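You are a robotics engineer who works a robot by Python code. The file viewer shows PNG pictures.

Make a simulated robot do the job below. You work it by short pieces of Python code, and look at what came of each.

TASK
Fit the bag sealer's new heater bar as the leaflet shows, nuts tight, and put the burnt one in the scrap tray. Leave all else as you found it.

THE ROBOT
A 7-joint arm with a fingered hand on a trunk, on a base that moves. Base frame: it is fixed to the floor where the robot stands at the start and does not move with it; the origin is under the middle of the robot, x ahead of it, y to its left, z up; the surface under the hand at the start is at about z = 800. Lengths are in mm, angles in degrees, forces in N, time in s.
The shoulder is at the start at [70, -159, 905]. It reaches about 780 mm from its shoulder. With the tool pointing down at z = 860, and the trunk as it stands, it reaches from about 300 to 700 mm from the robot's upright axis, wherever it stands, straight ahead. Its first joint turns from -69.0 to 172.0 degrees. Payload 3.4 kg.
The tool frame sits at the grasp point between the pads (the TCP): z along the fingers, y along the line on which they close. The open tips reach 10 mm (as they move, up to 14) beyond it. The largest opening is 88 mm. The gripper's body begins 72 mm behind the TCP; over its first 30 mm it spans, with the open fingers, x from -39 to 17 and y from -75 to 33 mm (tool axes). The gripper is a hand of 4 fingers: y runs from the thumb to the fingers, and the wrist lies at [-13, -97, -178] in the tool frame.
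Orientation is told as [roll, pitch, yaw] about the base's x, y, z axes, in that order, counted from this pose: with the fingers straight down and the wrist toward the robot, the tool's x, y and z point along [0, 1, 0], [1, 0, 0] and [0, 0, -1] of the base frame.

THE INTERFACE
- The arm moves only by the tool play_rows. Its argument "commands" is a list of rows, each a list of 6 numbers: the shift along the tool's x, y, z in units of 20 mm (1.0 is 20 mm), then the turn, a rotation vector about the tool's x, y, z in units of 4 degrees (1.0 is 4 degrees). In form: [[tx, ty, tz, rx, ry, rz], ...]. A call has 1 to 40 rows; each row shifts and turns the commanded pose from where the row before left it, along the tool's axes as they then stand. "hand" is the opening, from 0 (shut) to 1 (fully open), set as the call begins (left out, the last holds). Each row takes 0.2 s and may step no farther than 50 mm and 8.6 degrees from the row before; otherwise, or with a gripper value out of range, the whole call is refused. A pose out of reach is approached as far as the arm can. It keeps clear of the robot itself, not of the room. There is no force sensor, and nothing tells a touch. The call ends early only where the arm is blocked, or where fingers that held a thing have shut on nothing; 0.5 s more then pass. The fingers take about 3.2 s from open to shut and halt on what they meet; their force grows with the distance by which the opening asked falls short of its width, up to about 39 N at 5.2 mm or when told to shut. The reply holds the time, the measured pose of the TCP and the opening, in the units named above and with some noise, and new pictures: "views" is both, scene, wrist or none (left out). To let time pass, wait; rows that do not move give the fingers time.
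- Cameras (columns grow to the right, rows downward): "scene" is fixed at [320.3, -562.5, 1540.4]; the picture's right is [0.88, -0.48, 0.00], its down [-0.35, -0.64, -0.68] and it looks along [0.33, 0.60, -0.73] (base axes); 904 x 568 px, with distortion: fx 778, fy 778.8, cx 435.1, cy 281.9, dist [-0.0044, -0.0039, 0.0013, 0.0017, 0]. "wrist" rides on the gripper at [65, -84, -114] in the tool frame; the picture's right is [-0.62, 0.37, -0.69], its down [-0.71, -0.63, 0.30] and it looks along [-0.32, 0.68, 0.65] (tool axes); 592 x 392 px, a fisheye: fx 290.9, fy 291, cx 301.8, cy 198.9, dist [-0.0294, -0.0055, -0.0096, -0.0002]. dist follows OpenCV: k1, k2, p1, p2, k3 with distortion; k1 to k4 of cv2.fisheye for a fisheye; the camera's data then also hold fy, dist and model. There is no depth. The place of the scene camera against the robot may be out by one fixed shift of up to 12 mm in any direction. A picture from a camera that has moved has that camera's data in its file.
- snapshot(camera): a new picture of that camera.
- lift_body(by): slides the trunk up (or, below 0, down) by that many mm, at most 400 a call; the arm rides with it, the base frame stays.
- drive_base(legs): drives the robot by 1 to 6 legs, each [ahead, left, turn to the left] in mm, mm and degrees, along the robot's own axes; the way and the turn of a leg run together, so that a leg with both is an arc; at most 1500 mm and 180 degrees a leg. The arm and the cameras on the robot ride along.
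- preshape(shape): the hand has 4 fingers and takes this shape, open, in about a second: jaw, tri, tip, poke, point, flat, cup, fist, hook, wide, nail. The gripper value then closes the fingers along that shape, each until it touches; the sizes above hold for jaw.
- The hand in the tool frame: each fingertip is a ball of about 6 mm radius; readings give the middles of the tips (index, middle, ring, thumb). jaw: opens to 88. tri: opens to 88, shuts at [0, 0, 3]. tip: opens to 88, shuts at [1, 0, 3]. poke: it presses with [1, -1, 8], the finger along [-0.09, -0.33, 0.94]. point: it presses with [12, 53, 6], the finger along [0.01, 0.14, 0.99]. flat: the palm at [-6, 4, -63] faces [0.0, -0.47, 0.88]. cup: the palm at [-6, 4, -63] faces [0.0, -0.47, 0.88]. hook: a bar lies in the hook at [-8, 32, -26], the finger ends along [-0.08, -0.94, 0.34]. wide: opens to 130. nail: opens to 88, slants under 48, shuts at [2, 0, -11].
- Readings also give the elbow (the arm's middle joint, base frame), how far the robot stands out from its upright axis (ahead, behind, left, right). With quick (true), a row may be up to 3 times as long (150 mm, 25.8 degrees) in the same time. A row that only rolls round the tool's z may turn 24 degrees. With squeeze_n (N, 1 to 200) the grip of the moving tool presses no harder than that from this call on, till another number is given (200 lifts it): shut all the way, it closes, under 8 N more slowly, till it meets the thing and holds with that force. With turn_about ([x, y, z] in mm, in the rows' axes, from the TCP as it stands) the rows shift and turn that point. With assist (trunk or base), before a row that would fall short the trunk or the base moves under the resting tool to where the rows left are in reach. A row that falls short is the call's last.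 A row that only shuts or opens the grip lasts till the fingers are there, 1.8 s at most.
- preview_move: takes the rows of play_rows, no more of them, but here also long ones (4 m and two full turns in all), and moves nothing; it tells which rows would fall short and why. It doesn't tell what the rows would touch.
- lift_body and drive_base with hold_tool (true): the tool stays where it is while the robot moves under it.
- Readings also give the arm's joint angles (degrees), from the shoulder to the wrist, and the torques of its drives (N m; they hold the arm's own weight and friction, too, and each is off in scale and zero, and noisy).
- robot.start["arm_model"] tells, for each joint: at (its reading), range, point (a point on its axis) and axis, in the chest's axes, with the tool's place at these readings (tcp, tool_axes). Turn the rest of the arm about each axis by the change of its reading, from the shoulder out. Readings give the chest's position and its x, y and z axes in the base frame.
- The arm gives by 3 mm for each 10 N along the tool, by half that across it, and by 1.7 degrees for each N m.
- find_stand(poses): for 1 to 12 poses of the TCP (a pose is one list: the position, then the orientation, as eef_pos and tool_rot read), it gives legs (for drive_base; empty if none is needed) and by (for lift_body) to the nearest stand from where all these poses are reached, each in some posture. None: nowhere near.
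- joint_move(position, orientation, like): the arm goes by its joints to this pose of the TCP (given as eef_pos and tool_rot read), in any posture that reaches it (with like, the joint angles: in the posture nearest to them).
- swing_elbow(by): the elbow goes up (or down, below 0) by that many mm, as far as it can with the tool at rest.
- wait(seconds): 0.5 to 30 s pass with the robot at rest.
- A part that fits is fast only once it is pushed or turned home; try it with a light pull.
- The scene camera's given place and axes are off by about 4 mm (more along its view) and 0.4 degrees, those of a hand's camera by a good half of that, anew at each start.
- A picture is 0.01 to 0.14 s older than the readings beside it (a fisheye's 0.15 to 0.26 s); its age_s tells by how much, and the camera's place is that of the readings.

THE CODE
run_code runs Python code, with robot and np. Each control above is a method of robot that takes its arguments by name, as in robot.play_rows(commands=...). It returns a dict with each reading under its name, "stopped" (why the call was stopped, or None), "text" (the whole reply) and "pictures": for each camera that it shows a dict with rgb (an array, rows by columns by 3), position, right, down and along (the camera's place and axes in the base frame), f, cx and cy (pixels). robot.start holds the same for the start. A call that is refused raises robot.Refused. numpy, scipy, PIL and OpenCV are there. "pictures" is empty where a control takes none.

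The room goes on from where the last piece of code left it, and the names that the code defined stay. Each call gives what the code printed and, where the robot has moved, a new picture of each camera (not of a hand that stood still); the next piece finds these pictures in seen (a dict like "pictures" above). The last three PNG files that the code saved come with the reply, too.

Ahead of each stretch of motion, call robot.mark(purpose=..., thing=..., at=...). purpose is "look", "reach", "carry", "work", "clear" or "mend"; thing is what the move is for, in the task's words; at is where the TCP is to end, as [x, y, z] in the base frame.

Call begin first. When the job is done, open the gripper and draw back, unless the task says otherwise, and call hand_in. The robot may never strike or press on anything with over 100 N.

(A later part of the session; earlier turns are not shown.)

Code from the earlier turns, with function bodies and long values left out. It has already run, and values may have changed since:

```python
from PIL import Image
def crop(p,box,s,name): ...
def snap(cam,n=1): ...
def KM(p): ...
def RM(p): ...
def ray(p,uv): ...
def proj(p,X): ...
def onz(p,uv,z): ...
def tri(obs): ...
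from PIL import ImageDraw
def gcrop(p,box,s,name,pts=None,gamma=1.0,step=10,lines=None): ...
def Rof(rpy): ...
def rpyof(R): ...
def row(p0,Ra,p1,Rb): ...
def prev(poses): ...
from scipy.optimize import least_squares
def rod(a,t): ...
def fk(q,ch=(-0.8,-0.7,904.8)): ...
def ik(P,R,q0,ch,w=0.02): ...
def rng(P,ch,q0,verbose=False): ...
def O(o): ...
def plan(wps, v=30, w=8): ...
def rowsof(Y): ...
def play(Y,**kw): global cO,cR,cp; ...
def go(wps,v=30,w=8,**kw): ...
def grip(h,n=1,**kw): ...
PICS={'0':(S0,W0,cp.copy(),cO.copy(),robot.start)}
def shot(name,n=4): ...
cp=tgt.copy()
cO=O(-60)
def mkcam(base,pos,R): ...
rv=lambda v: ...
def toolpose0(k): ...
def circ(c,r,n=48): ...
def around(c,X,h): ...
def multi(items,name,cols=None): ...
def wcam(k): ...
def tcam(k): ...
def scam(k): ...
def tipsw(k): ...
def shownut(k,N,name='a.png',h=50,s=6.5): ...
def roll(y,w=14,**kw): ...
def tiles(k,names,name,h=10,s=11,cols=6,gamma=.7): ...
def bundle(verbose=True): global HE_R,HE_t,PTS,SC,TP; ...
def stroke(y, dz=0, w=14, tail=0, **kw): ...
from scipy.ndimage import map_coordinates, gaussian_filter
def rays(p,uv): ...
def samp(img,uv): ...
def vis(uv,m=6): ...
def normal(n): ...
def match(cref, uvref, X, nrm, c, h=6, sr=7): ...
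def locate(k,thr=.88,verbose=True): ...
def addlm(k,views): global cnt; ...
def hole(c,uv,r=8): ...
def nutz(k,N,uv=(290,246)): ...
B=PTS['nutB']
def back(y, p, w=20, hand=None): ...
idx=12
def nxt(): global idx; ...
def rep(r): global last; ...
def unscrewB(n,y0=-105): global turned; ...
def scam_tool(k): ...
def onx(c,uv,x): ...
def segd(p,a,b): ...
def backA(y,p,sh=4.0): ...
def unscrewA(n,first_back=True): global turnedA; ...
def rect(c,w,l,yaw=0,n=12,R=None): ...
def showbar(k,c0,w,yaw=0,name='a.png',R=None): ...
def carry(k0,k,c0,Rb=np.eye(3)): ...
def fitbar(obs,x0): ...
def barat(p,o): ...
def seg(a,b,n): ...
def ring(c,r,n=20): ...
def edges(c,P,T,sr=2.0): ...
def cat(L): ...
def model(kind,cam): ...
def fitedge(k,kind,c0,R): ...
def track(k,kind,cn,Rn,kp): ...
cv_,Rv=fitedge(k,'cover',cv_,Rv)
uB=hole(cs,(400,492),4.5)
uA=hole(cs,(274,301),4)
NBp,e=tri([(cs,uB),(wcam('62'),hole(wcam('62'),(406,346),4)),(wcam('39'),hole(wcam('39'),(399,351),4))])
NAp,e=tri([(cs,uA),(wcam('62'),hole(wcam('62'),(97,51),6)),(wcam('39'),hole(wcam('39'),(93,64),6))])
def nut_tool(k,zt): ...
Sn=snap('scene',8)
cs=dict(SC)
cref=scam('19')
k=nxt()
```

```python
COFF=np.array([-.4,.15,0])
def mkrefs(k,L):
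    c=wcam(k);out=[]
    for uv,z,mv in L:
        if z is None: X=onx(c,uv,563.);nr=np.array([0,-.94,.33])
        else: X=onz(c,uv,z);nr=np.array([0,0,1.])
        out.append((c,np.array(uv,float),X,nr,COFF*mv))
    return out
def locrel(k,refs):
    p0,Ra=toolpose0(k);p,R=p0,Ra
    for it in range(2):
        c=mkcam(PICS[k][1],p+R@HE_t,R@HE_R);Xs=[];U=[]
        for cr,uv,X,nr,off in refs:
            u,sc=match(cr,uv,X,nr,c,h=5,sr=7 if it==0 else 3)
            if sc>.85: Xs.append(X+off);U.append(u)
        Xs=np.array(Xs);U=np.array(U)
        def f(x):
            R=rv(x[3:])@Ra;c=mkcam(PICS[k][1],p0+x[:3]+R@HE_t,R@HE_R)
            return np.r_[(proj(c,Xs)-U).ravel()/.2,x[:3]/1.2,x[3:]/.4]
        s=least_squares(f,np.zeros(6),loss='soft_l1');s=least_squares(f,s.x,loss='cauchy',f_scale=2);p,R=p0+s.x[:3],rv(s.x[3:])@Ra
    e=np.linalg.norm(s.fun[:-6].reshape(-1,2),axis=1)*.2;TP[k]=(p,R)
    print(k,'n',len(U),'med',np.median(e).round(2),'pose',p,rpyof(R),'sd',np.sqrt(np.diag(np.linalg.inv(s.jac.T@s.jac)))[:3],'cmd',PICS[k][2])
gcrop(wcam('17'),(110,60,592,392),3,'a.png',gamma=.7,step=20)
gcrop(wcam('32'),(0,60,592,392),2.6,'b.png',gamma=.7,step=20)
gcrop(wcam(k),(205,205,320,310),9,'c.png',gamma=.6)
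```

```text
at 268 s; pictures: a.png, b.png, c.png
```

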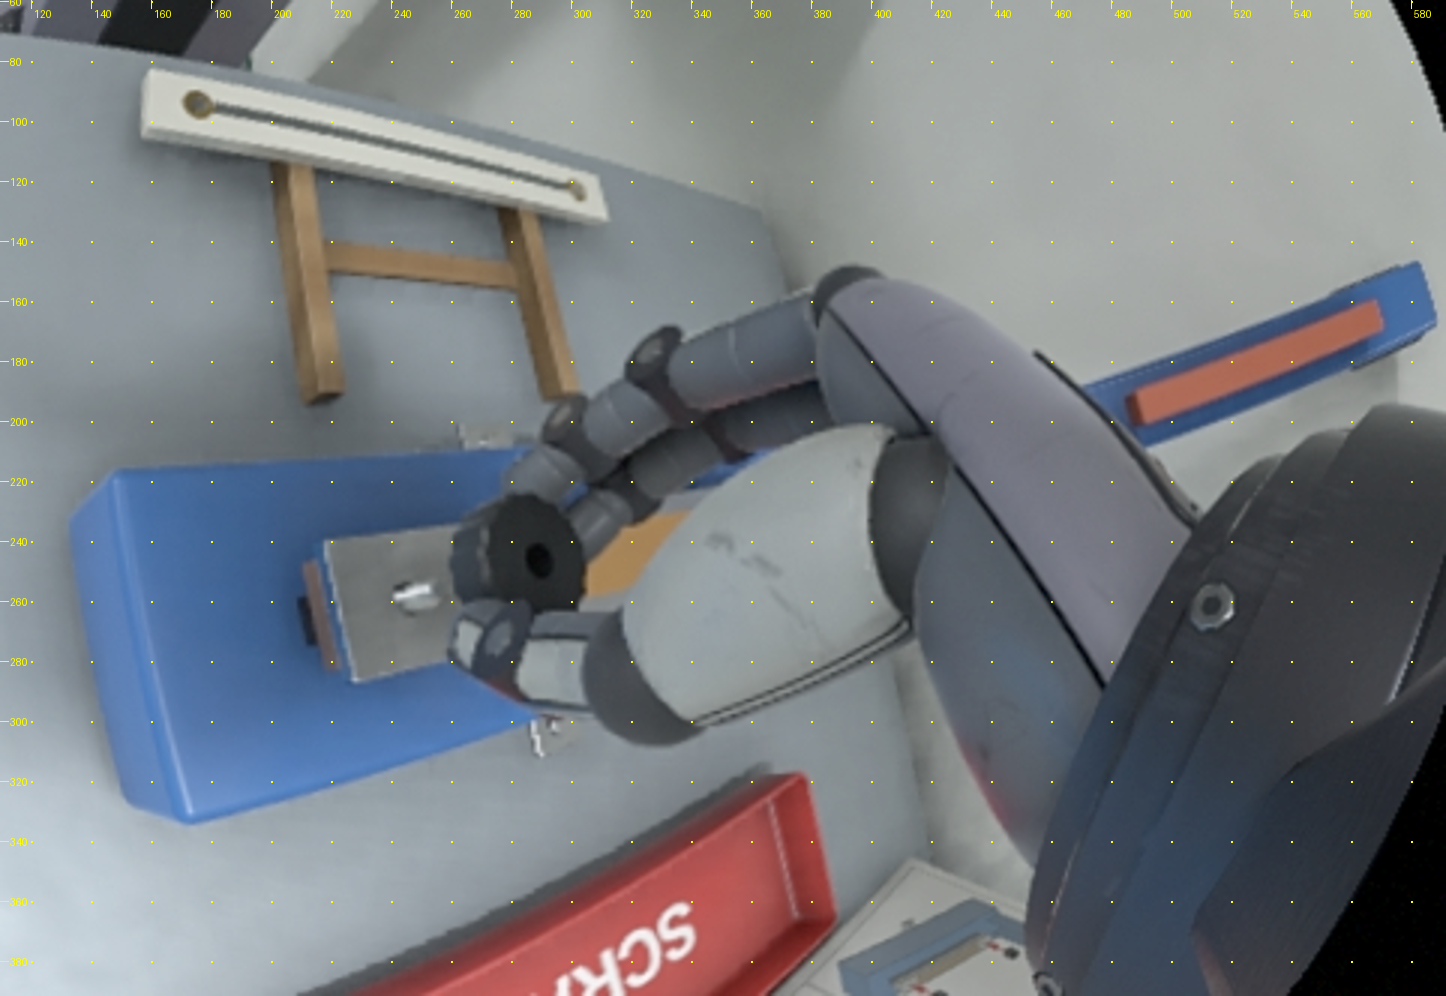

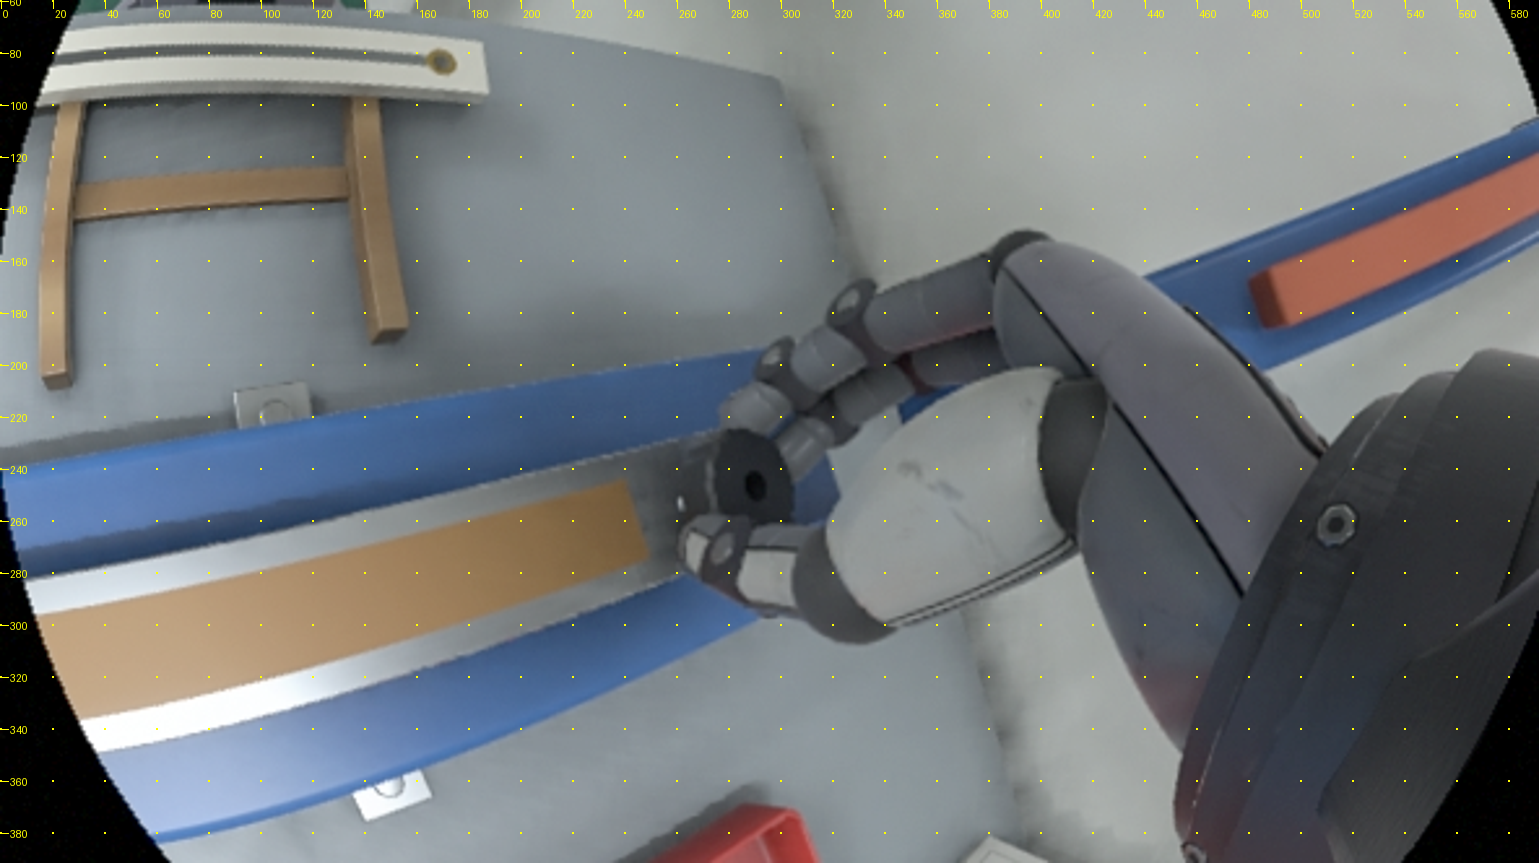

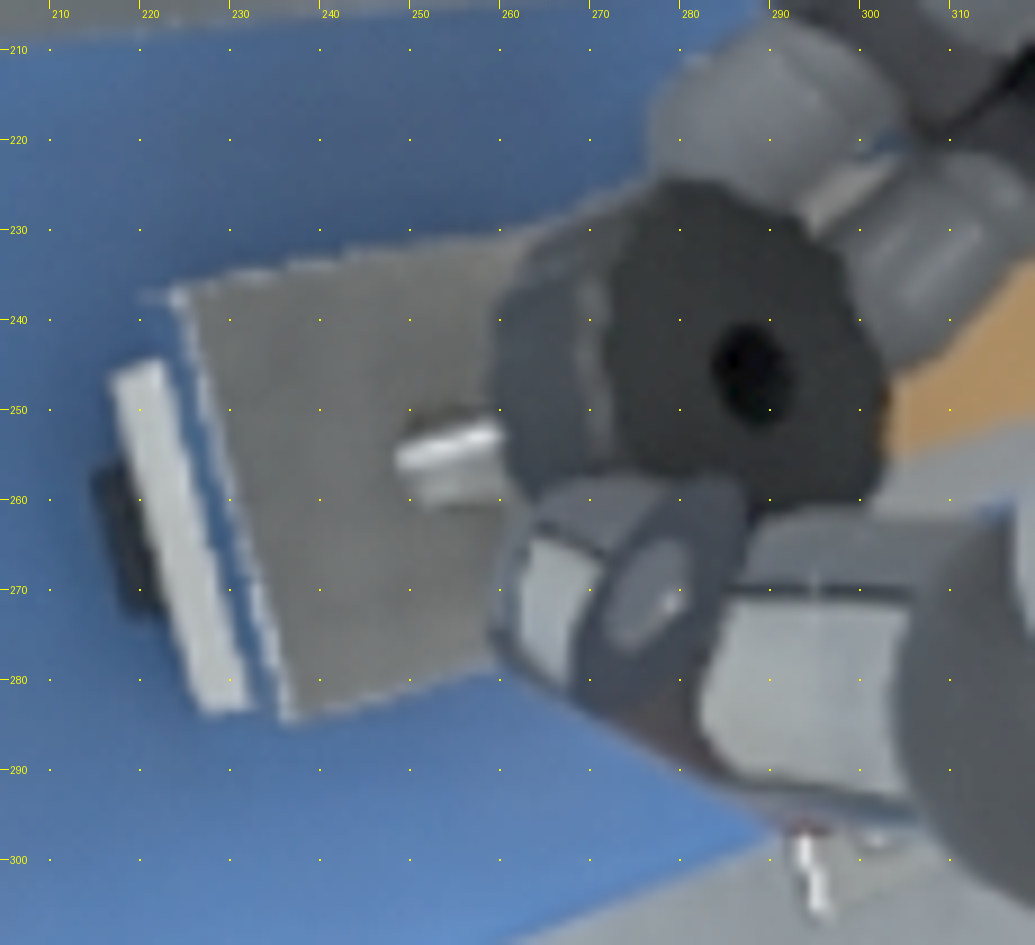

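```python
def rer(refs,k):
    # the same points, taken from another well-placed view
    c=wcam(k);out=[]
    for cr,uv,X,nr,off in refs:
        u,sc=match(cr,uv,X,nr,c,h=5,sr=5)
        if sc>.85:
            o,d=ray(c,u);out.append((c,u,o+d*((X-o)@nr)/(d@nr),nr,off))
    return out
RB=mkrefs('17',[((147,217),851,0),((133,234),800,0),((151,326),800,0),((172,333),851,0),((217,140),806,0),((218,150),806,0),((279,147),801,0),((282,156),801,0),((223,190),811,0),((211,194),800,0),((291,193),800,0),
 ((363,130),799,0),((263,201),800.5,0),((289,311),800.5,0),((218,240),879,1),((228,286),879,1),((488,190),None,0),((490,201),None,0),((568,160),None,0),((570,169),None,0),((414,346),799,0),((248,257),885,0)])
RB=rer(RB,'16');print(len(RB))
RA=mkrefs('32',[((16,205),811,0),((27,207),805,0),((29,131),806,0),((28,145),806,0),((133,124),801,0),((134,137),801,0),((156,185),811,0),((143,191),800,0),((90,211),800.5,0),((117,207),800.5,0),((299,90),799,0),((140,375),800.5,0),((165,366),800.5,0),
 ((240,244),879.2,1),((250,274),879.2,1),((489,163),None,0),((496,185),None,0),((380,382),799,0)])
def nutpos(k,zt):
    X=nut_tool(k,zt);p,R=TP[k];print('   nut top',p+R@X);return p+R@X
for kk in ['15','16','17']: locrel(kk,RB);nutpos(kk,.5 if kk!='15' else 1.1)
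locrel(k,RB);nutpos(k,.7);nutpos(k,1.3)
```

```text
14
15 n 14 med 0.14 pose [ 562.72 -151.89  899.8 ] [  0.07  -0.16 128.92] sd [0.1  0.1  0.23] cmd [ 562.5  -150.6   902.52]
15 uv [287.97 246.71] tool [-0.87  0.76  1.1 ]
   nut top [ 562.92 -150.76  898.7 ]
16 n 14 med 0.01 pose [ 562.47 -152.36  902.56] [  0.22  -0.09 129.59] sd [0.1  0.09 0.2 ] cmd [ 562.5  -150.6   903.19]
16 uv [289.5  246.51] tool [-1.31  1.15  0.5 ]
   nut top [ 562.74 -150.64  902.06]
17 n 14 med 0.17 pose [ 562.24 -152.76  922.75] [ -0.07  -0.08 129.99] sd [0.14 0.11 0.26] cmd [ 562.5 -150.6  925. ]
17 uv [289.22 246.45] tool [-1.14  1.04  0.5 ]
   nut top [ 562.44 -151.23  922.25]
75 n 14 med 0.23 pose [ 562.88 -152.7   913.09] [ -0.02  -0.13 127.71] sd [0.14 0.12 0.25] cmd [ 562.7 -150.5  912. ]
75 uv [288.05 246.33] tool [-0.58  0.67  0.7 ]
   nut top [ 562.92 -151.81  912.39]
75 uv [288.05 246.33] tool [-0.92  1.13  1.3 ]
   nut top [ 562.91 -151.24  911.79]
at 268 s; pictures: none, as the robot has not moved
```

```python
def nx(refs):
    global idx
    idx+=1;k=str(idx);shot(k,2);locrel(k,refs);return k
play(np.array([np.r_[562.5,-149.8,z,0,0,128] for z in (910.5,909,907.5,906,904.5,903)]))
k=nx(RB);nutpos(k,1.0);nutz(k,B)
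```

```text
t 269.8  cmd [ 562.5 -149.8  903. ] [  0.   0. 128.] meas [563.0, -149.7, 904.8] [-0.1, 0.1, 127.6] open 19.6 q [101, 22, 62, 34, -32, -103, -116] tq [11.42, -0.23, 4.47, -1.37, 0.3, -0.19, 0.08]
76 n 13 med 0.25 pose [ 562.4  -151.61  903.79] [  0.04   0.06 127.56] sd [0.13 0.11 0.27] cmd [ 562.5 -149.8  903. ]
76 uv [287.88 246.08] tool [-0.58  0.94  1.  ]
   nut top [ 562.29 -150.51  902.79]
76 uv [287.88 246.08] nut [ 562.29 -150.64  902.93] in tool [-0.5   0.83  0.86]
at 270 s; pictures: scene, wrist
```

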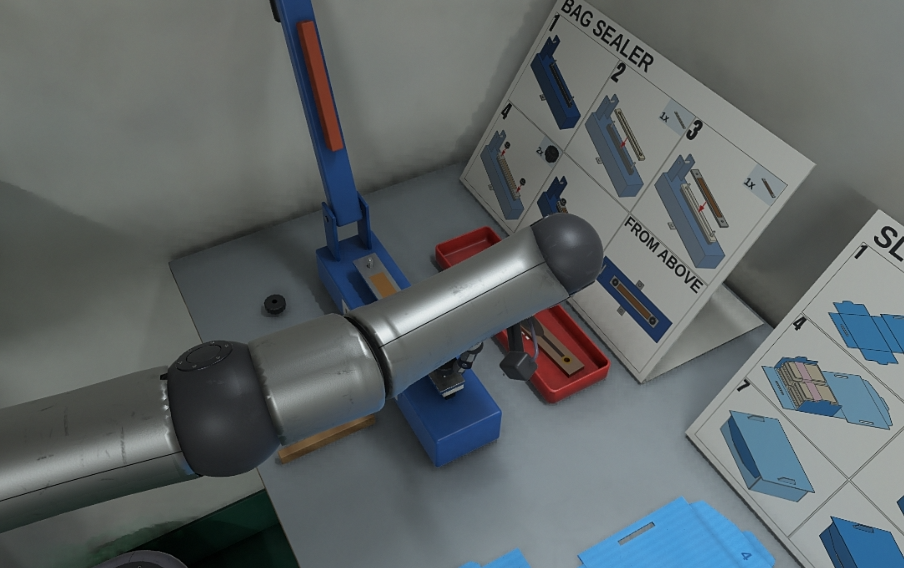

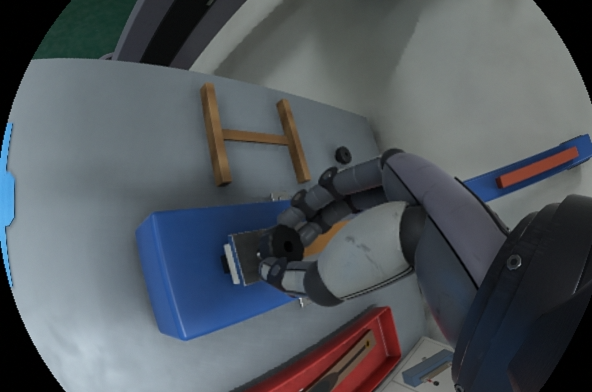

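```python
robot.mark(purpose='work',thing='front thumb nut',at=[562.6,-150.4,897.8])
go([([562.6,-150.3,897.8],128)],v=2)
k=nx(RB);X=nutz(k,B)
if X[2]<900:
    roll(-105,w=12)
    k=nxt();nutz(k,B);shownut(k,[B[0],B[1],898.3])
```

```text
t 271.2  cmd [ 562.6 -150.3  897.8] [  0.   0. 128.] meas [562.6, -149.4, 899.8] [-0.2, 0.0, 127.6] open 19.0 q [100, 21, 62, 33, -32, -103, -117] tq [10.34, -1.32, 3.96, -1.82, 0.13, 0.04, 0.01]
77 n 14 med 0.19 pose [ 562.9  -151.82  899.81] [ -0.02   0.06 127.53] sd [0.11 0.11 0.24] cmd [ 562.6 -150.3  897.8]
77 uv [288.21 246.33] nut [ 562.97 -150.63  898.92] in tool [-0.78  0.9   0.89]
t 276.2  cmd [ 562.6 -150.3  897.8] [   0.    0. -105.] meas [564.0, -150.1, 898.8] [-0.3, 0.1, -105.1] open 19.1 q [125, -5, 14, 63, -41, -85, 131] tq [9.65, 0.16, 1.49, -3.69, -0.06, 0.18, 0.08]
78 n 11 med 0.14 pose [ 563.56 -150.01  899.65] [  -0.14    0.11 -103.79] sd [0.33 0.33 0.62] cmd [ 562.6 -150.3  897.8]
78 uv [288.38 245.21] nut [ 563.07 -151.02  899.3 ] in tool [-0.23  1.1   0.35]
at 276 s; pictures: scene, wrist, a.png
```

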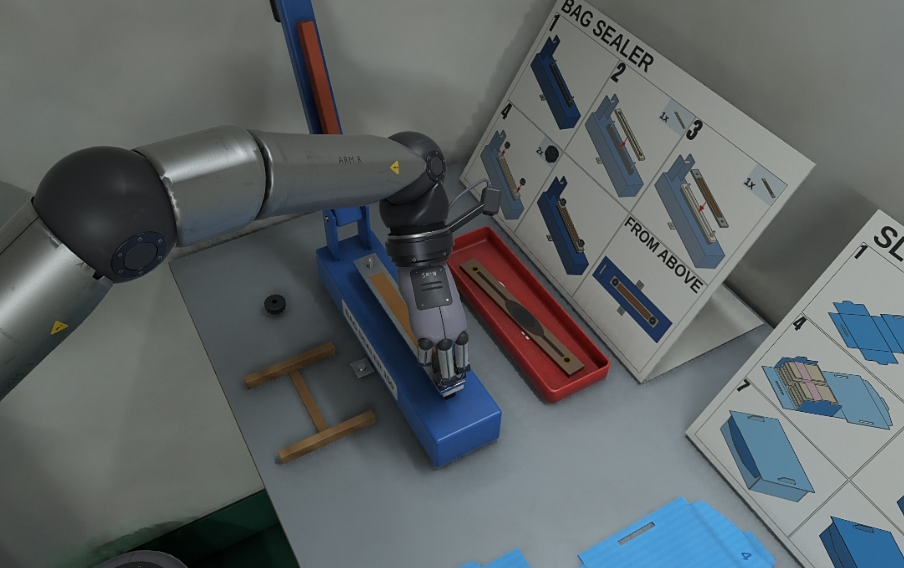

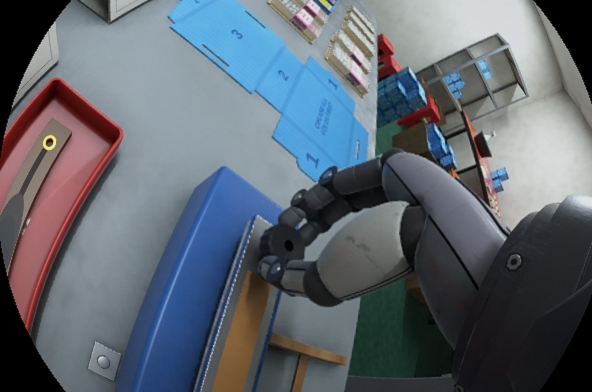

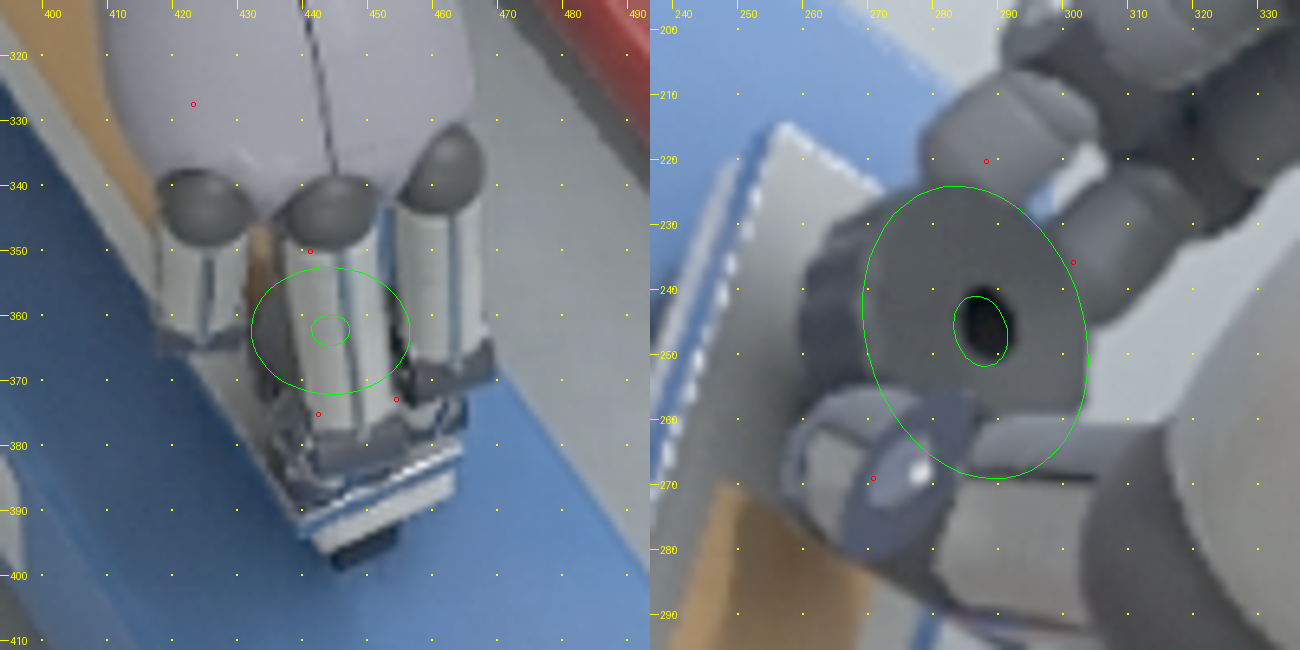

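```python
tB=233
grip(0.45)
back(128,[562.6,-150.3,897.5])
k=nx(RB);X=nutz(k,B);print('expected',898.92-tB/360)
```

```text
t 277.6  cmd [ 562.6 -150.3  897.8] [   0.    0. -105.] meas [564.1, -148.7, 899.4] [-0.3, 0.1, -105.0] open 39.9 q [124, -5, 14, 63, -41, -85, 131] tq [10.39, 1.5, 0.72, -3.58, -0.32, -0.25, 0.01]
t 280.9  cmd [ 562.6 -150.3  897.5] [  0.   0. 128.] meas [562.5, -151.2, 898.7] [0.0, -0.2, 127.7] open 40.4 q [99, 22, 67, 33, -36, -104, -116] tq [11.05, -1.08, 3.96, -1.63, 0.19, -0.25, 0.03]
79 n 13 med 0.18 pose [ 563.14 -152.61  898.3 ] [  0.01  -0.1  126.97] sd [0.12 0.12 0.24] cmd [ 562.6 -150.3  897.5]
79 uv [290.2  245.28] nut [ 562.96 -150.63  898.31] in tool [-1.04  1.69 -0.  ]
expected 898.2727777777777
at 281 s; pictures: scene, wrist
```

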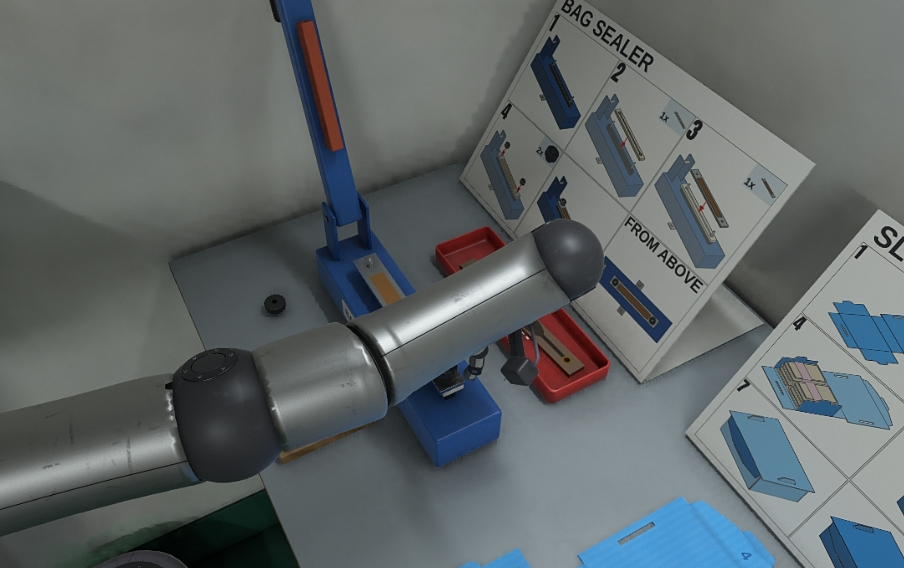

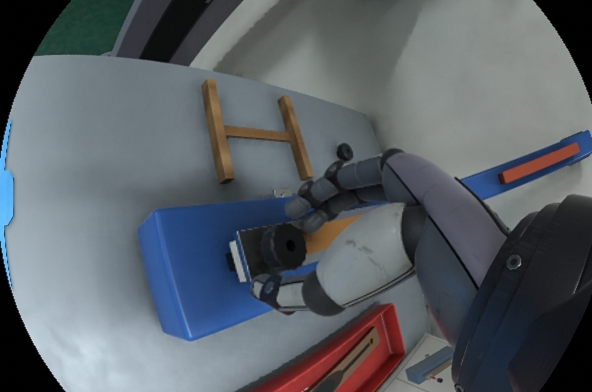

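```python
for i in range(5):
    grip(0,squeeze_n=15)
    r=roll(-103);tB+=231
    if r['stopped']: break
    grip(0.45)
    r=back(128,[562.5,-150.2,898.92-tB/360-0.4])
    k=nx(RB);X=nutz(k,B);print('turned',tB,'expected',898.92-tB/360)
    if r['stopped'] or abs(X[2]-(898.92-tB/360))>.5: break
```

```text
t 282.7  cmd [ 562.6 -150.3  897.5] [  0.   0. 128.] meas [562.7, -151.0, 898.6] [0.1, 0.0, 127.9] open 19.9 q [99, 21, 67, 32, -36, -104, -116] tq [11.46, -0.81, 4.71, -1.74, 0.33, -0.08, 0.04]
t 287.0  cmd [ 562.6 -150.3  897.5] [   0.    0. -103.] meas [564.1, -150.0, 899.1] [-0.2, 0.0, -103.0] open 16.8 q [125, -3, 17, 64, -45, -85, 131] tq [10.96, 0.55, 1.04, -3.97, -0.51, -0.24, 0.03]
t 288.4  cmd [ 562.6 -150.3  897.5] [   0.    0. -103.] meas [563.9, -150.3, 900.2] [-0.2, 0.1, -102.9] open 39.1 q [125, -3, 17, 64, -45, -85, 131] tq [10.22, 0.84, 0.97, -3.22, -0.29, -0.24, 0.06]
t 292.0  cmd [ 562.5 -150.2  897.2] [  0.   0. 128.] meas [563.7, -149.9, 898.5] [-0.1, -0.1, 127.8] open 39.2 q [99, 21, 67, 32, -36, -104, -116] tq [11.4, -0.46, 4.23, -1.49, 0.16, -0.13, 0.07]
80 n 14 med 0.22 pose [ 563.54 -151.61  897.67] [  0.4   -0.33 127.71] sd [0.11 0.1  0.23] cmd [ 562.5  -150.2   897.23]
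80 uv [288.8  245.06] nut [ 563.04 -150.62  897.7 ] in tool [-0.2   1.09 -0.02]
turned 464 expected 897.6311111111111
t 293.8  cmd [ 562.5 -150.2  897.2] [  0.   0. 128.] meas [564.4, -150.6, 897.6] [-0.1, -0.1, 127.8] open 17.4 q [99, 22, 67, 33, -36, -104, -116] tq [11.42, -0.22, 4.12, -1.13, 0.35, -0.51, 0.14]
t 297.9  cmd [ 562.5 -150.2  897.2] [   0.    0. -103.] meas [561.8, -148.5, 897.4] [-0.1, -0.2, -103.1] open 17.5 q [125, -3, 18, 65, -46, -85, 132] tq [11.07, 0.66, 0.84, -4.64, -0.56, -0.04, 0.17]
t 299.2  cmd [ 562.5 -150.2  897.2] [   0.    0. -103.] meas [561.6, -150.2, 898.3] [0.0, -0.2, -103.1] open 39.6 q [125, -3, 18, 65, -46, -85, 132] tq [10.45, 1.47, 1.2, -3.56, -0.29, -0.24, 0.04]
t 302.7  cmd [ 562.5 -150.2  896.6] [  0.   0. 128.] meas [562.1, -150.5, 898.1] [0.0, 0.0, 127.9] open 40.3 q [98, 22, 69, 33, -38, -104, -115] tq [11.19, -0.15, 4.86, -1.33, 0.32, -0.1, 0.08]
81 n 14 med 0.16 pose [ 564.02 -151.37  897.66] [  0.2    0.03 127.66] sd [0.1  0.09 0.22] cmd [ 562.5  -150.2   896.59]
81 uv [287.38 244.62] nut [ 563.07 -150.62  896.95] in tool [0.29 1.17 0.71]
turned 695 expected 896.9894444444444
t 304.5  cmd [ 562.5 -150.2  896.6] [  0.   0. 128.] meas [562.9, -150.1, 897.9] [0.1, -0.2, 127.8] open 19.1 q [98, 22, 69, 33, -38, -104, -115] tq [11.55, -0.83, 4.81, -1.35, 0.31, -0.27, 0.05]
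t 308.7  cmd [ 562.5 -150.2  896.6] [   0.    0. -103.] meas [562.4, -150.3, 897.5] [0.0, 0.0, -103.5] open 17.2 q [124, -2, 18, 65, -46, -85, 133] tq [10.42, -0.33, 2.43, -4.07, -0.02, -0.13, 0.03]
t 310.0  cmd [ 562.5 -150.2  896.6] [   0.    0. -103.] meas [562.4, -149.5, 898.0] [0.1, 0.1, -103.4] open 38.0 q [124, -2, 18, 65, -46, -85, 132] tq [10.15, 1.14, 1.27, -3.48, -0.28, -0.23, 0.03]
t 313.3  cmd [ 562.5 -150.2  895.9] [  0.   0. 128.] meas [563.0, -149.4, 895.7] [0.0, -0.1, 127.8] open 38.8 q [98, 22, 67, 33, -36, -104, -116] tq [10.61, -1.27, 4.09, -1.64, 0.18, -0.28, -0.02]
82 n 13 med 0.14 pose [ 562.78 -150.47  895.61] [  0.3   -0.13 127.49] sd [0.1  0.1  0.23] cmd [ 562.5  -150.2   895.95]
82 uv [288.73 246.47] nut [ 563.03 -150.63  896.48] in tool [-0.1  -0.27 -0.88]
turned 926 expected 896.3477777777778
t 315.1  cmd [ 562.5 -150.2  895.9] [  0.   0. 128.] meas [562.5, -149.3, 895.4] [0.2, 0.1, 127.6] open 17.2 q [99, 22, 67, 34, -36, -103, -115] tq [11.19, -0.56, 4.54, -1.13, 0.3, -0.27, 0.07]
t 319.3  cmd [ 562.5 -150.2  895.9] [   0.    0. -103.] meas [562.8, -151.6, 897.1] [0.1, 0.0, -103.4] open 14.5 q [125, -2, 19, 65, -47, -85, 133] tq [11.64, 0.09, 1.48, -4.61, -0.56, -0.06, 0.18]
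t 320.7  cmd [ 562.5 -150.2  895.9] [   0.    0. -103.] meas [562.6, -149.5, 897.3] [0.0, 0.0, -103.3] open 39.9 q [124, -2, 19, 65, -47, -85, 133] tq [10.03, 1.01, 1.43, -3.36, -0.27, -0.24, 0.05]
t 324.0  cmd [ 562.5 -150.2  895.3] [  0.   0. 128.] meas [563.3, -149.8, 895.9] [0.0, -0.3, 127.6] open 39.9 q [98, 22, 67, 33, -36, -104, -116] tq [10.91, -0.77, 4.23, -1.67, 0.19, -0.25, 0.02]
83 n 12 med 0.19 pose [ 563.7  -151.46  896.13] [  0.12  -0.18 126.04] sd [0.11 0.11 0.26] cmd [ 562.5  -150.2   895.31]
83 uv [287.87 244.98] nut [ 563.04 -150.63  895.66] in tool [0.05 1.06 0.47]
turned 1157 expected 895.7061111111111
t 325.8  cmd [ 562.5 -150.2  895.3] [  0.   0. 128.] meas [563.2, -149.8, 896.0] [0.1, -0.1, 127.4] open 19.1 q [99, 22, 67, 33, -36, -104, -115] tq [11.32, -0.77, 4.27, -1.68, 0.14, -0.22, 0.08]
t 329.9  cmd [ 562.5 -150.2  895.3] [   0.    0. -103.] meas [560.7, -149.5, 896.2] [0.1, 0.0, -103.1] open 17.7 q [124, -1, 21, 66, -49, -86, 134] tq [10.25, 1.36, 2.19, -4.43, -0.67, 0.29, 0.2]
t 331.4  cmd [ 562.5 -150.2  895.3] [   0.    0. -103.] meas [562.7, -150.8, 895.1] [0.0, -0.1, -103.1] open 40.2 q [124, -1, 21, 65, -49, -86, 134] tq [10.32, 0.73, 1.59, -3.55, -0.29, -0.24, 0.03]
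t 334.9  cmd [ 562.5 -150.2  894.7] [  0.   0. 128.] meas [562.6, -151.2, 895.4] [-0.1, -0.3, 127.8] open 40.2 q [98, 22, 68, 33, -36, -104, -116] tq [10.94, -1.07, 5.03, -1.66, 0.32, -0.23, 0.01]
84 n 14 med 0.21 pose [ 562.76 -151.07  895.54] [  0.25  -0.05 127.44] sd [0.11 0.11 0.24] cmd [ 562.5  -150.2   894.66]
84 uv [287.83 246.67] nut [ 562.95 -150.63  895.07] in tool [-0.43  0.23  0.46]
turned 1388 expected 895.0644444444443
at 335 s; pictures: scene, wrist
```

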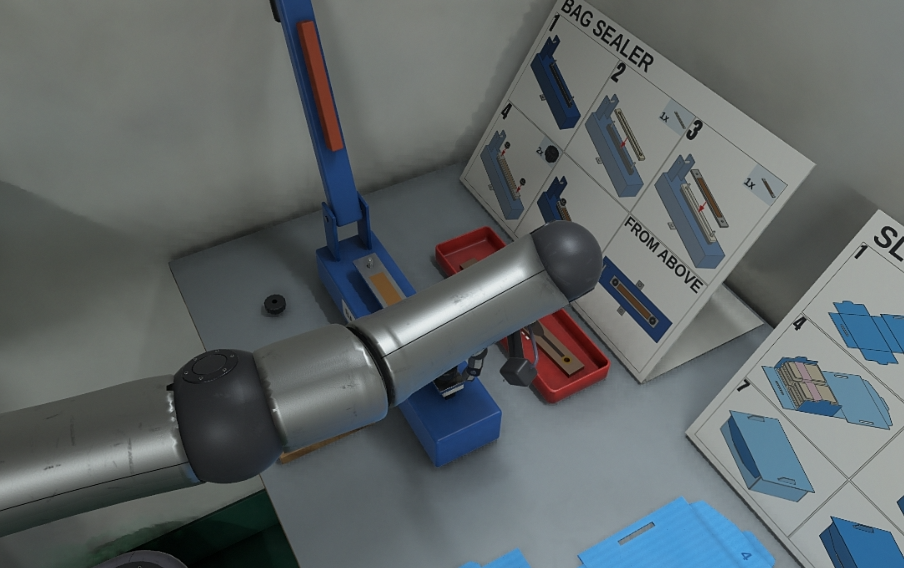

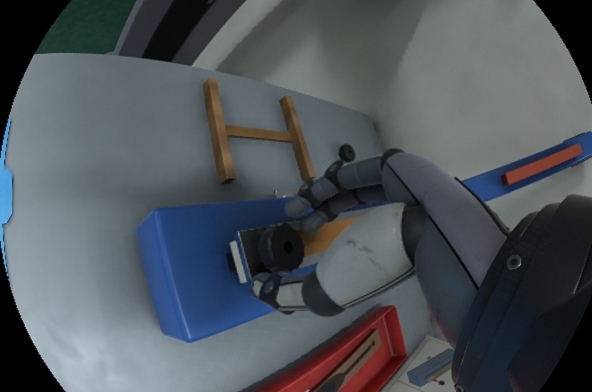

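```python
grip(0,squeeze_n=25);ks=[]
def nq():
    global idx
    idx+=1;k=str(idx);shot(k,4);ks.append(k);print('    ',last['fingertips']);return k
nq()
for y in (88,63,38):
    r=roll(y,w=7);nq()
    if r['stopped']: break
multi([(PICS[k][1],(250,205,325,285),5.5,dict(gamma=.45)) for k in ks],'a.png')
```

```text
t 336.7  cmd [ 562.5 -150.2  894.7] [  0.   0. 128.] meas [562.6, -150.2, 895.5] [0.0, -0.3, 127.8] open 16.2 q [98, 22, 68, 33, -37, -104, -116] tq [11.52, -1.85, 5.16, -1.51, 0.46, -0.23, 0.05]
     [[6.6, 14.3, 3.8], [-10.2, 12.4, 2.8], [-21.1, -6.5, -50.8], [0.5, -16.0, 2.5]]
t 338.7  cmd [ 562.5 -150.2  894.7] [ 0.  0. 88.] meas [562.5, -149.6, 896.1] [0.3, 0.0, 87.8] open 15.4 q [106, 42, 66, 67, -38, -70, -75] tq [9.41, -2.59, 8.03, -1.13, 0.47, -0.02, 0.13]
     [[8.2, 14.5, 3.0], [-7.0, 14.1, 1.8], [-20.9, -4.2, -55.0], [0.5, -16.0, 2.5]]
t 340.1  cmd [ 562.5 -150.2  894.7] [ 0.  0. 63.] meas [562.3, -150.0, 896.1] [0.3, -0.1, 62.7] open 15.3 q [113, 49, 59, 83, -47, -51, -46] tq [9.92, -3.81, 8.94, -0.74, 0.56, 0.04, 0.22]
     [[8.2, 14.5, 3.0], [-6.5, 13.8, 2.9], [-20.9, -4.2, -55.0], [0.5, -16.0, 2.5]]
t 341.6  cmd [ 562.5 -150.2  894.7] [ 0.  0. 38.] meas [562.5, -150.6, 895.6] [0.2, -0.1, 37.9] open 15.5 q [126, 48, 44, 95, -63, -35, -7] tq [8.16, -4.14, 9.19, -0.58, 0.34, 0.22, 0.17]
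     [[8.2, 14.5, 3.0], [-6.5, 13.8, 2.9], [-20.9, -4.2, -55.0], [1.1, -16.4, 1.9]]
at 342 s; pictures: scene, wrist, a.png
```

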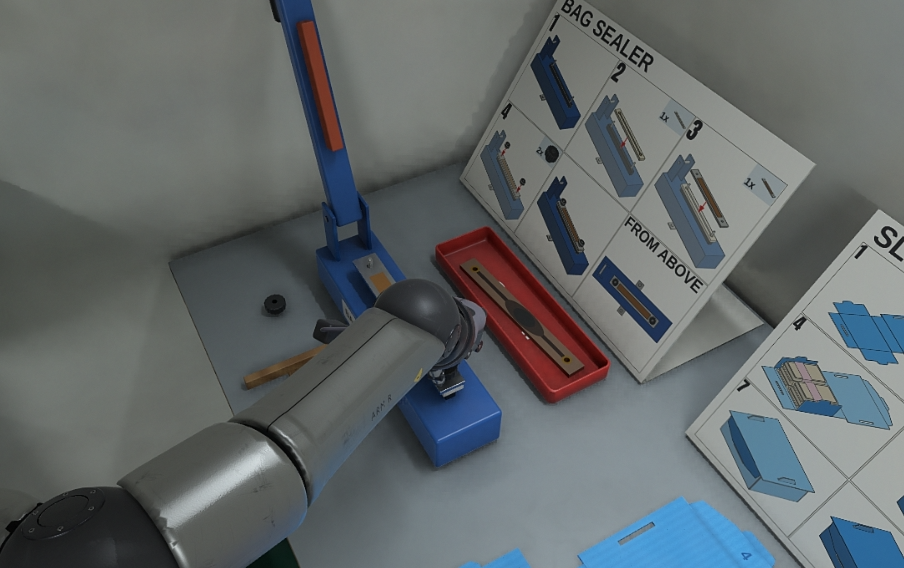

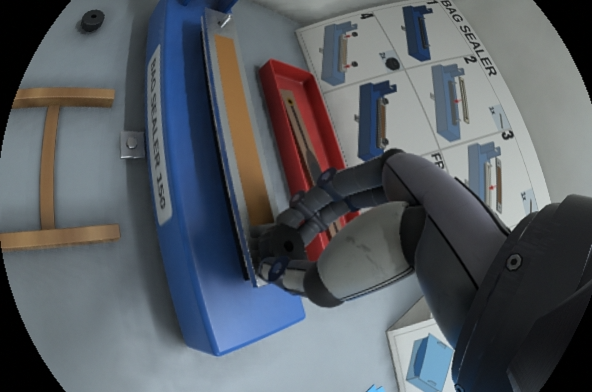

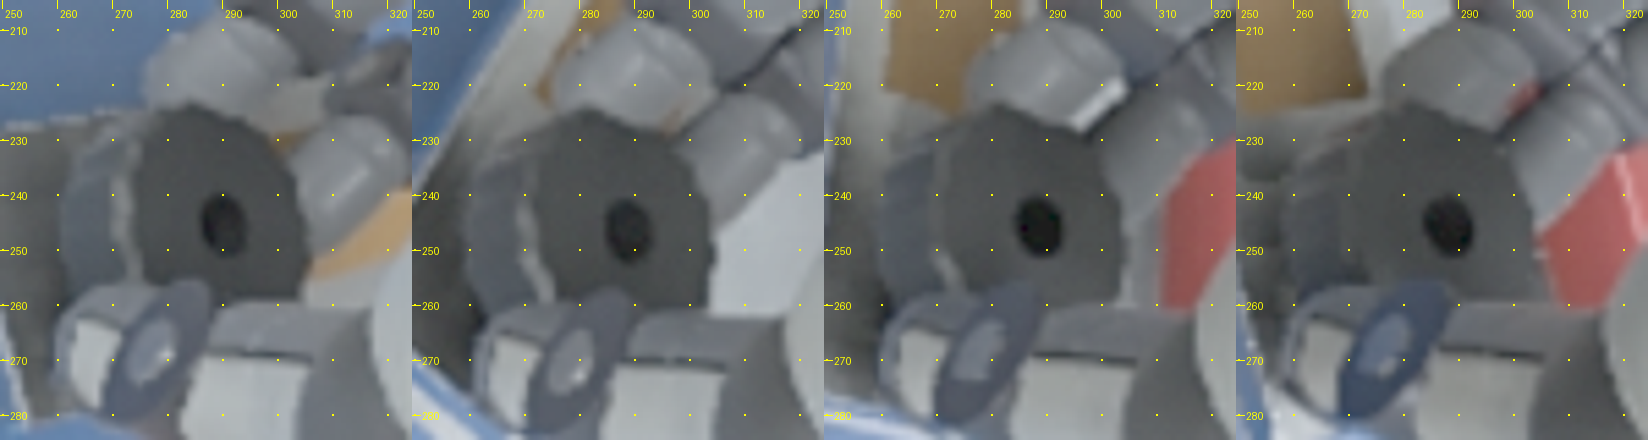

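```python
def unwrap(k,zt=.8,world=False):
    c=tcam(k);X=onz(c,hole(c,(289,246)),zt)
    th=np.radians(np.arange(0,360,.25));
    if world: th=np.radians(90+PICS[k][4]['tool_rot'][2])-th
    rows=[np.c_[X[0]+r*np.cos(th),X[1]+r*np.sin(th),0*th+zt+.8] for r in np.arange(10,14.5,.09)]
    rows+=[np.c_[X[0]+12.2*np.cos(th),X[1]+12.2*np.sin(th),0*th+zt+z] for z in np.arange(-1,12,.2)]
    I=samp(c['rgb'],proj(c,np.vstack(rows))).reshape(len(rows),-1,3)
    return np.clip(255*(I/110.)**.7,0,255).astype(np.uint8)
def showun(kk,name,**kw):
    im=Image.fromarray(np.vstack([np.vstack([unwrap(k,**kw),np.zeros((6,1440,3),np.uint8)]) for k in kk]));d=ImageDraw.Draw(im)
    for a in range(0,360,30):
        d.text((a*4+2,0),str(a),fill='yellow')
        for j in range(len(kk)): d.line([a*4,j*im.height/len(kk)-6,a*4,j*im.height/len(kk)+3],fill='yellow')
    im.save(name)
showun(['3','73','84']+ks,'a.png')
```

```text
at 342 s; pictures: a.png
```

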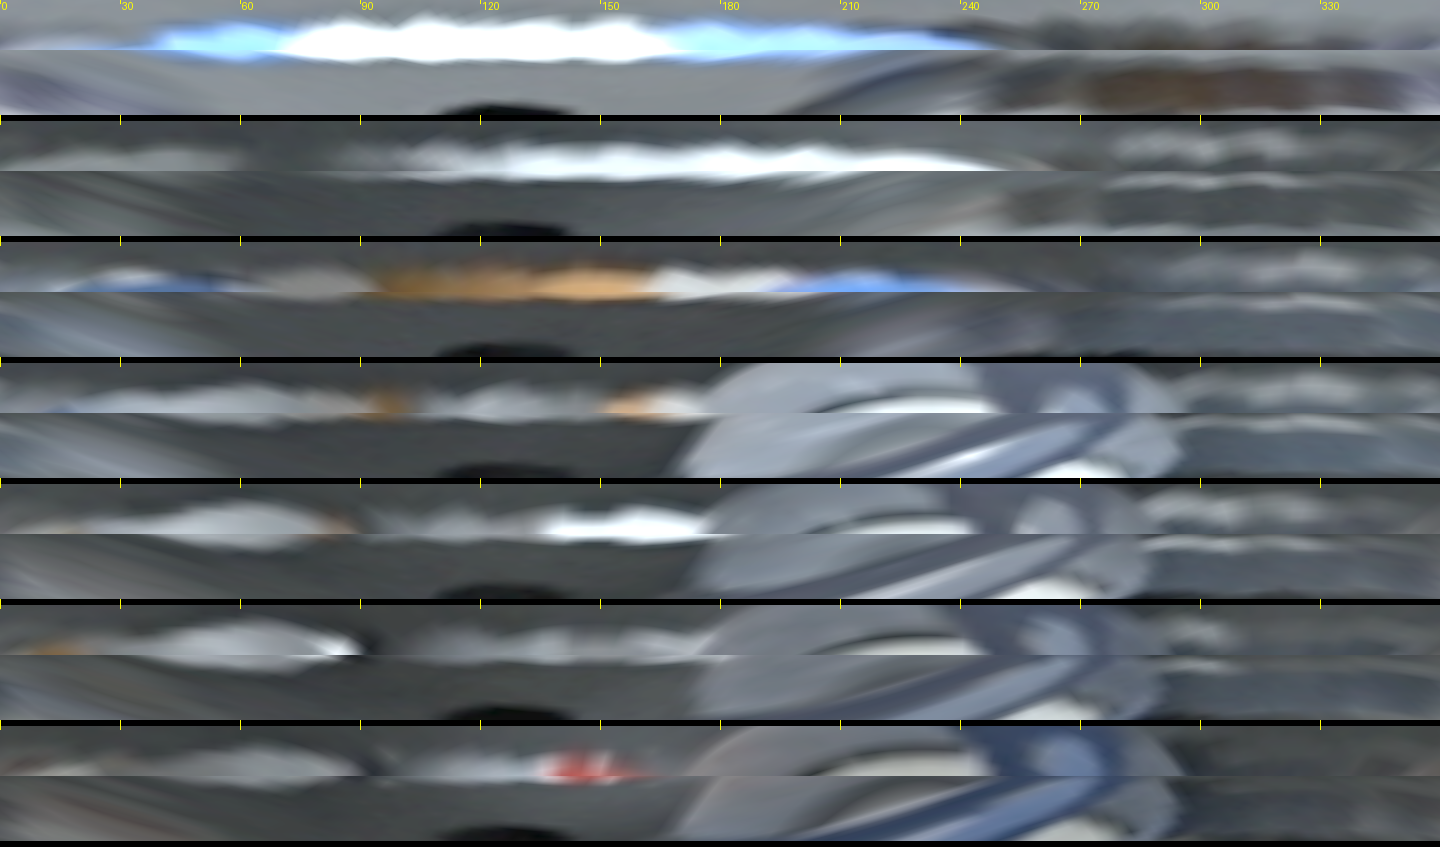

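```python
for y in (27,16):
    r=roll(y,w=6);nq()
def phase(k,a0=112,a1=172,zt=.8):
    U=unwrap(k,zt)[:50].astype(float);U=gaussian_filter(U,(1,3,0));G=np.linalg.norm(np.diff(U,axis=0),axis=2)[10:42]**3
    r=(G*np.arange(len(G))[:,None]).sum(0)/G.sum(0)*.09;th=np.arange(0,360,.25);m=(th>=a0)&(th<a1);t=(th[m]-th[m].mean())/30
    Am=np.c_[np.cos(np.radians(16*th[m])),np.sin(np.radians(16*th[m])),t*0+1,t,t*t];x=np.linalg.lstsq(Am,r[m],rcond=None)[0]
    ph=np.degrees(np.arctan2(x[1],x[0]))/16%22.5;yw=PICS[k][4]['tool_rot'][2]
    print(k,'yaw',yw,'amp %.2f res %.2f phase in hand %.1f in world %.1f'%(np.hypot(*x[:2]),np.std(r[m]-Am@x),ph,(90+yw-ph)%22.5),'tq7',PICS[k][4]['joint torques'][6])
for kk in ['3','4','5','6','7','9','10','75','76','77','78','84']+ks: phase(kk)
showun(ks,'a.png')
```

```text
t 342.5  cmd [ 562.5 -150.2  894.7] [ 0.  0. 27.] meas [562.2, -150.6, 895.5] [0.1, -0.3, 26.8] open 15.5 q [133, 44, 35, 100, -72, -29, 15] tq [8.53, -5.07, 7.7, -1.12, 0.19, 0.37, 0.16]
     [[8.2, 14.5, 3.0], [-6.5, 13.8, 2.9], [-20.9, -4.2, -55.0], [-0.6, -16.0, 2.0]]
t 343.4  cmd [ 562.5 -150.2  894.7] [ 0.  0. 16.] meas [563.4, -151.5, 895.4] [0.2, 0.0, 15.9] open 15.6 q [138, 37, 27, 102, -80, -26, 38] tq [8.23, -4.92, 7.2, -1.2, 0.2, 0.42, 0.21]
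     [[8.2, 14.5, 3.0], [-6.5, 13.8, 2.9], [-20.9, -4.2, -55.0], [1.9, -15.7, 2.4]]
3 yaw -60.1 amp 0.29 res 0.14 phase in hand 8.5 in world 21.4 tq7 0.1
4 yaw -60.1 amp 0.33 res 0.31 phase in hand 6.5 in world 0.9 tq7 -0.03
5 yaw 15.1 amp 0.13 res 0.15 phase in hand 8.5 in world 6.6 tq7 -0.04
6 yaw 124.8 amp 0.17 res 0.22 phase in hand 9.3 in world 3.0 tq7 -0.11
7 yaw 124.9 amp 0.09 res 0.11 phase in hand 10.0 in world 2.4 tq7 0.0
9 yaw -85.1 amp 0.25 res 0.23 phase in hand 5.1 in world 22.3 tq7 0.03
10 yaw 130.3 amp 0.15 res 0.14 phase in hand 8.2 in world 9.6 tq7 0.08
75 yaw 127.8 amp 0.11 res 0.18 phase in hand 6.3 in world 9.0 tq7 0.04
76 yaw 127.6 amp 0.09 res 0.23 phase in hand 8.9 in world 6.2 tq7 0.08
77 yaw 127.6 amp 0.05 res 0.12 phase in hand 7.2 in world 7.9 tq7 0.01
78 yaw -105.1 amp 0.03 res 0.29 phase in hand 5.2 in world 2.2 tq7 0.08
84 yaw 127.8 amp 0.15 res 0.08 phase in hand 1.1 in world 14.2 tq7 0.01
85 yaw 127.8 amp 0.28 res 0.22 phase in hand 22.0 in world 15.8 tq7 0.05
86 yaw 87.8 amp 0.26 res 0.11 phase in hand 12.4 in world 7.9 tq7 0.13
87 yaw 62.7 amp 0.31 res 0.07 phase in hand 14.1 in world 3.6 tq7 0.22
88 yaw 37.9 amp 0.17 res 0.25 phase in hand 18.1 in world 19.8 tq7 0.17
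89 yaw 26.8 amp 0.32 res 0.26 phase in hand 12.5 in world 14.3 tq7 0.16
90 yaw 15.9 amp 0.09 res 0.12 phase in hand 21.9 in world 16.5 tq7 0.21
at 343 s; pictures: scene, wrist, a.png
```

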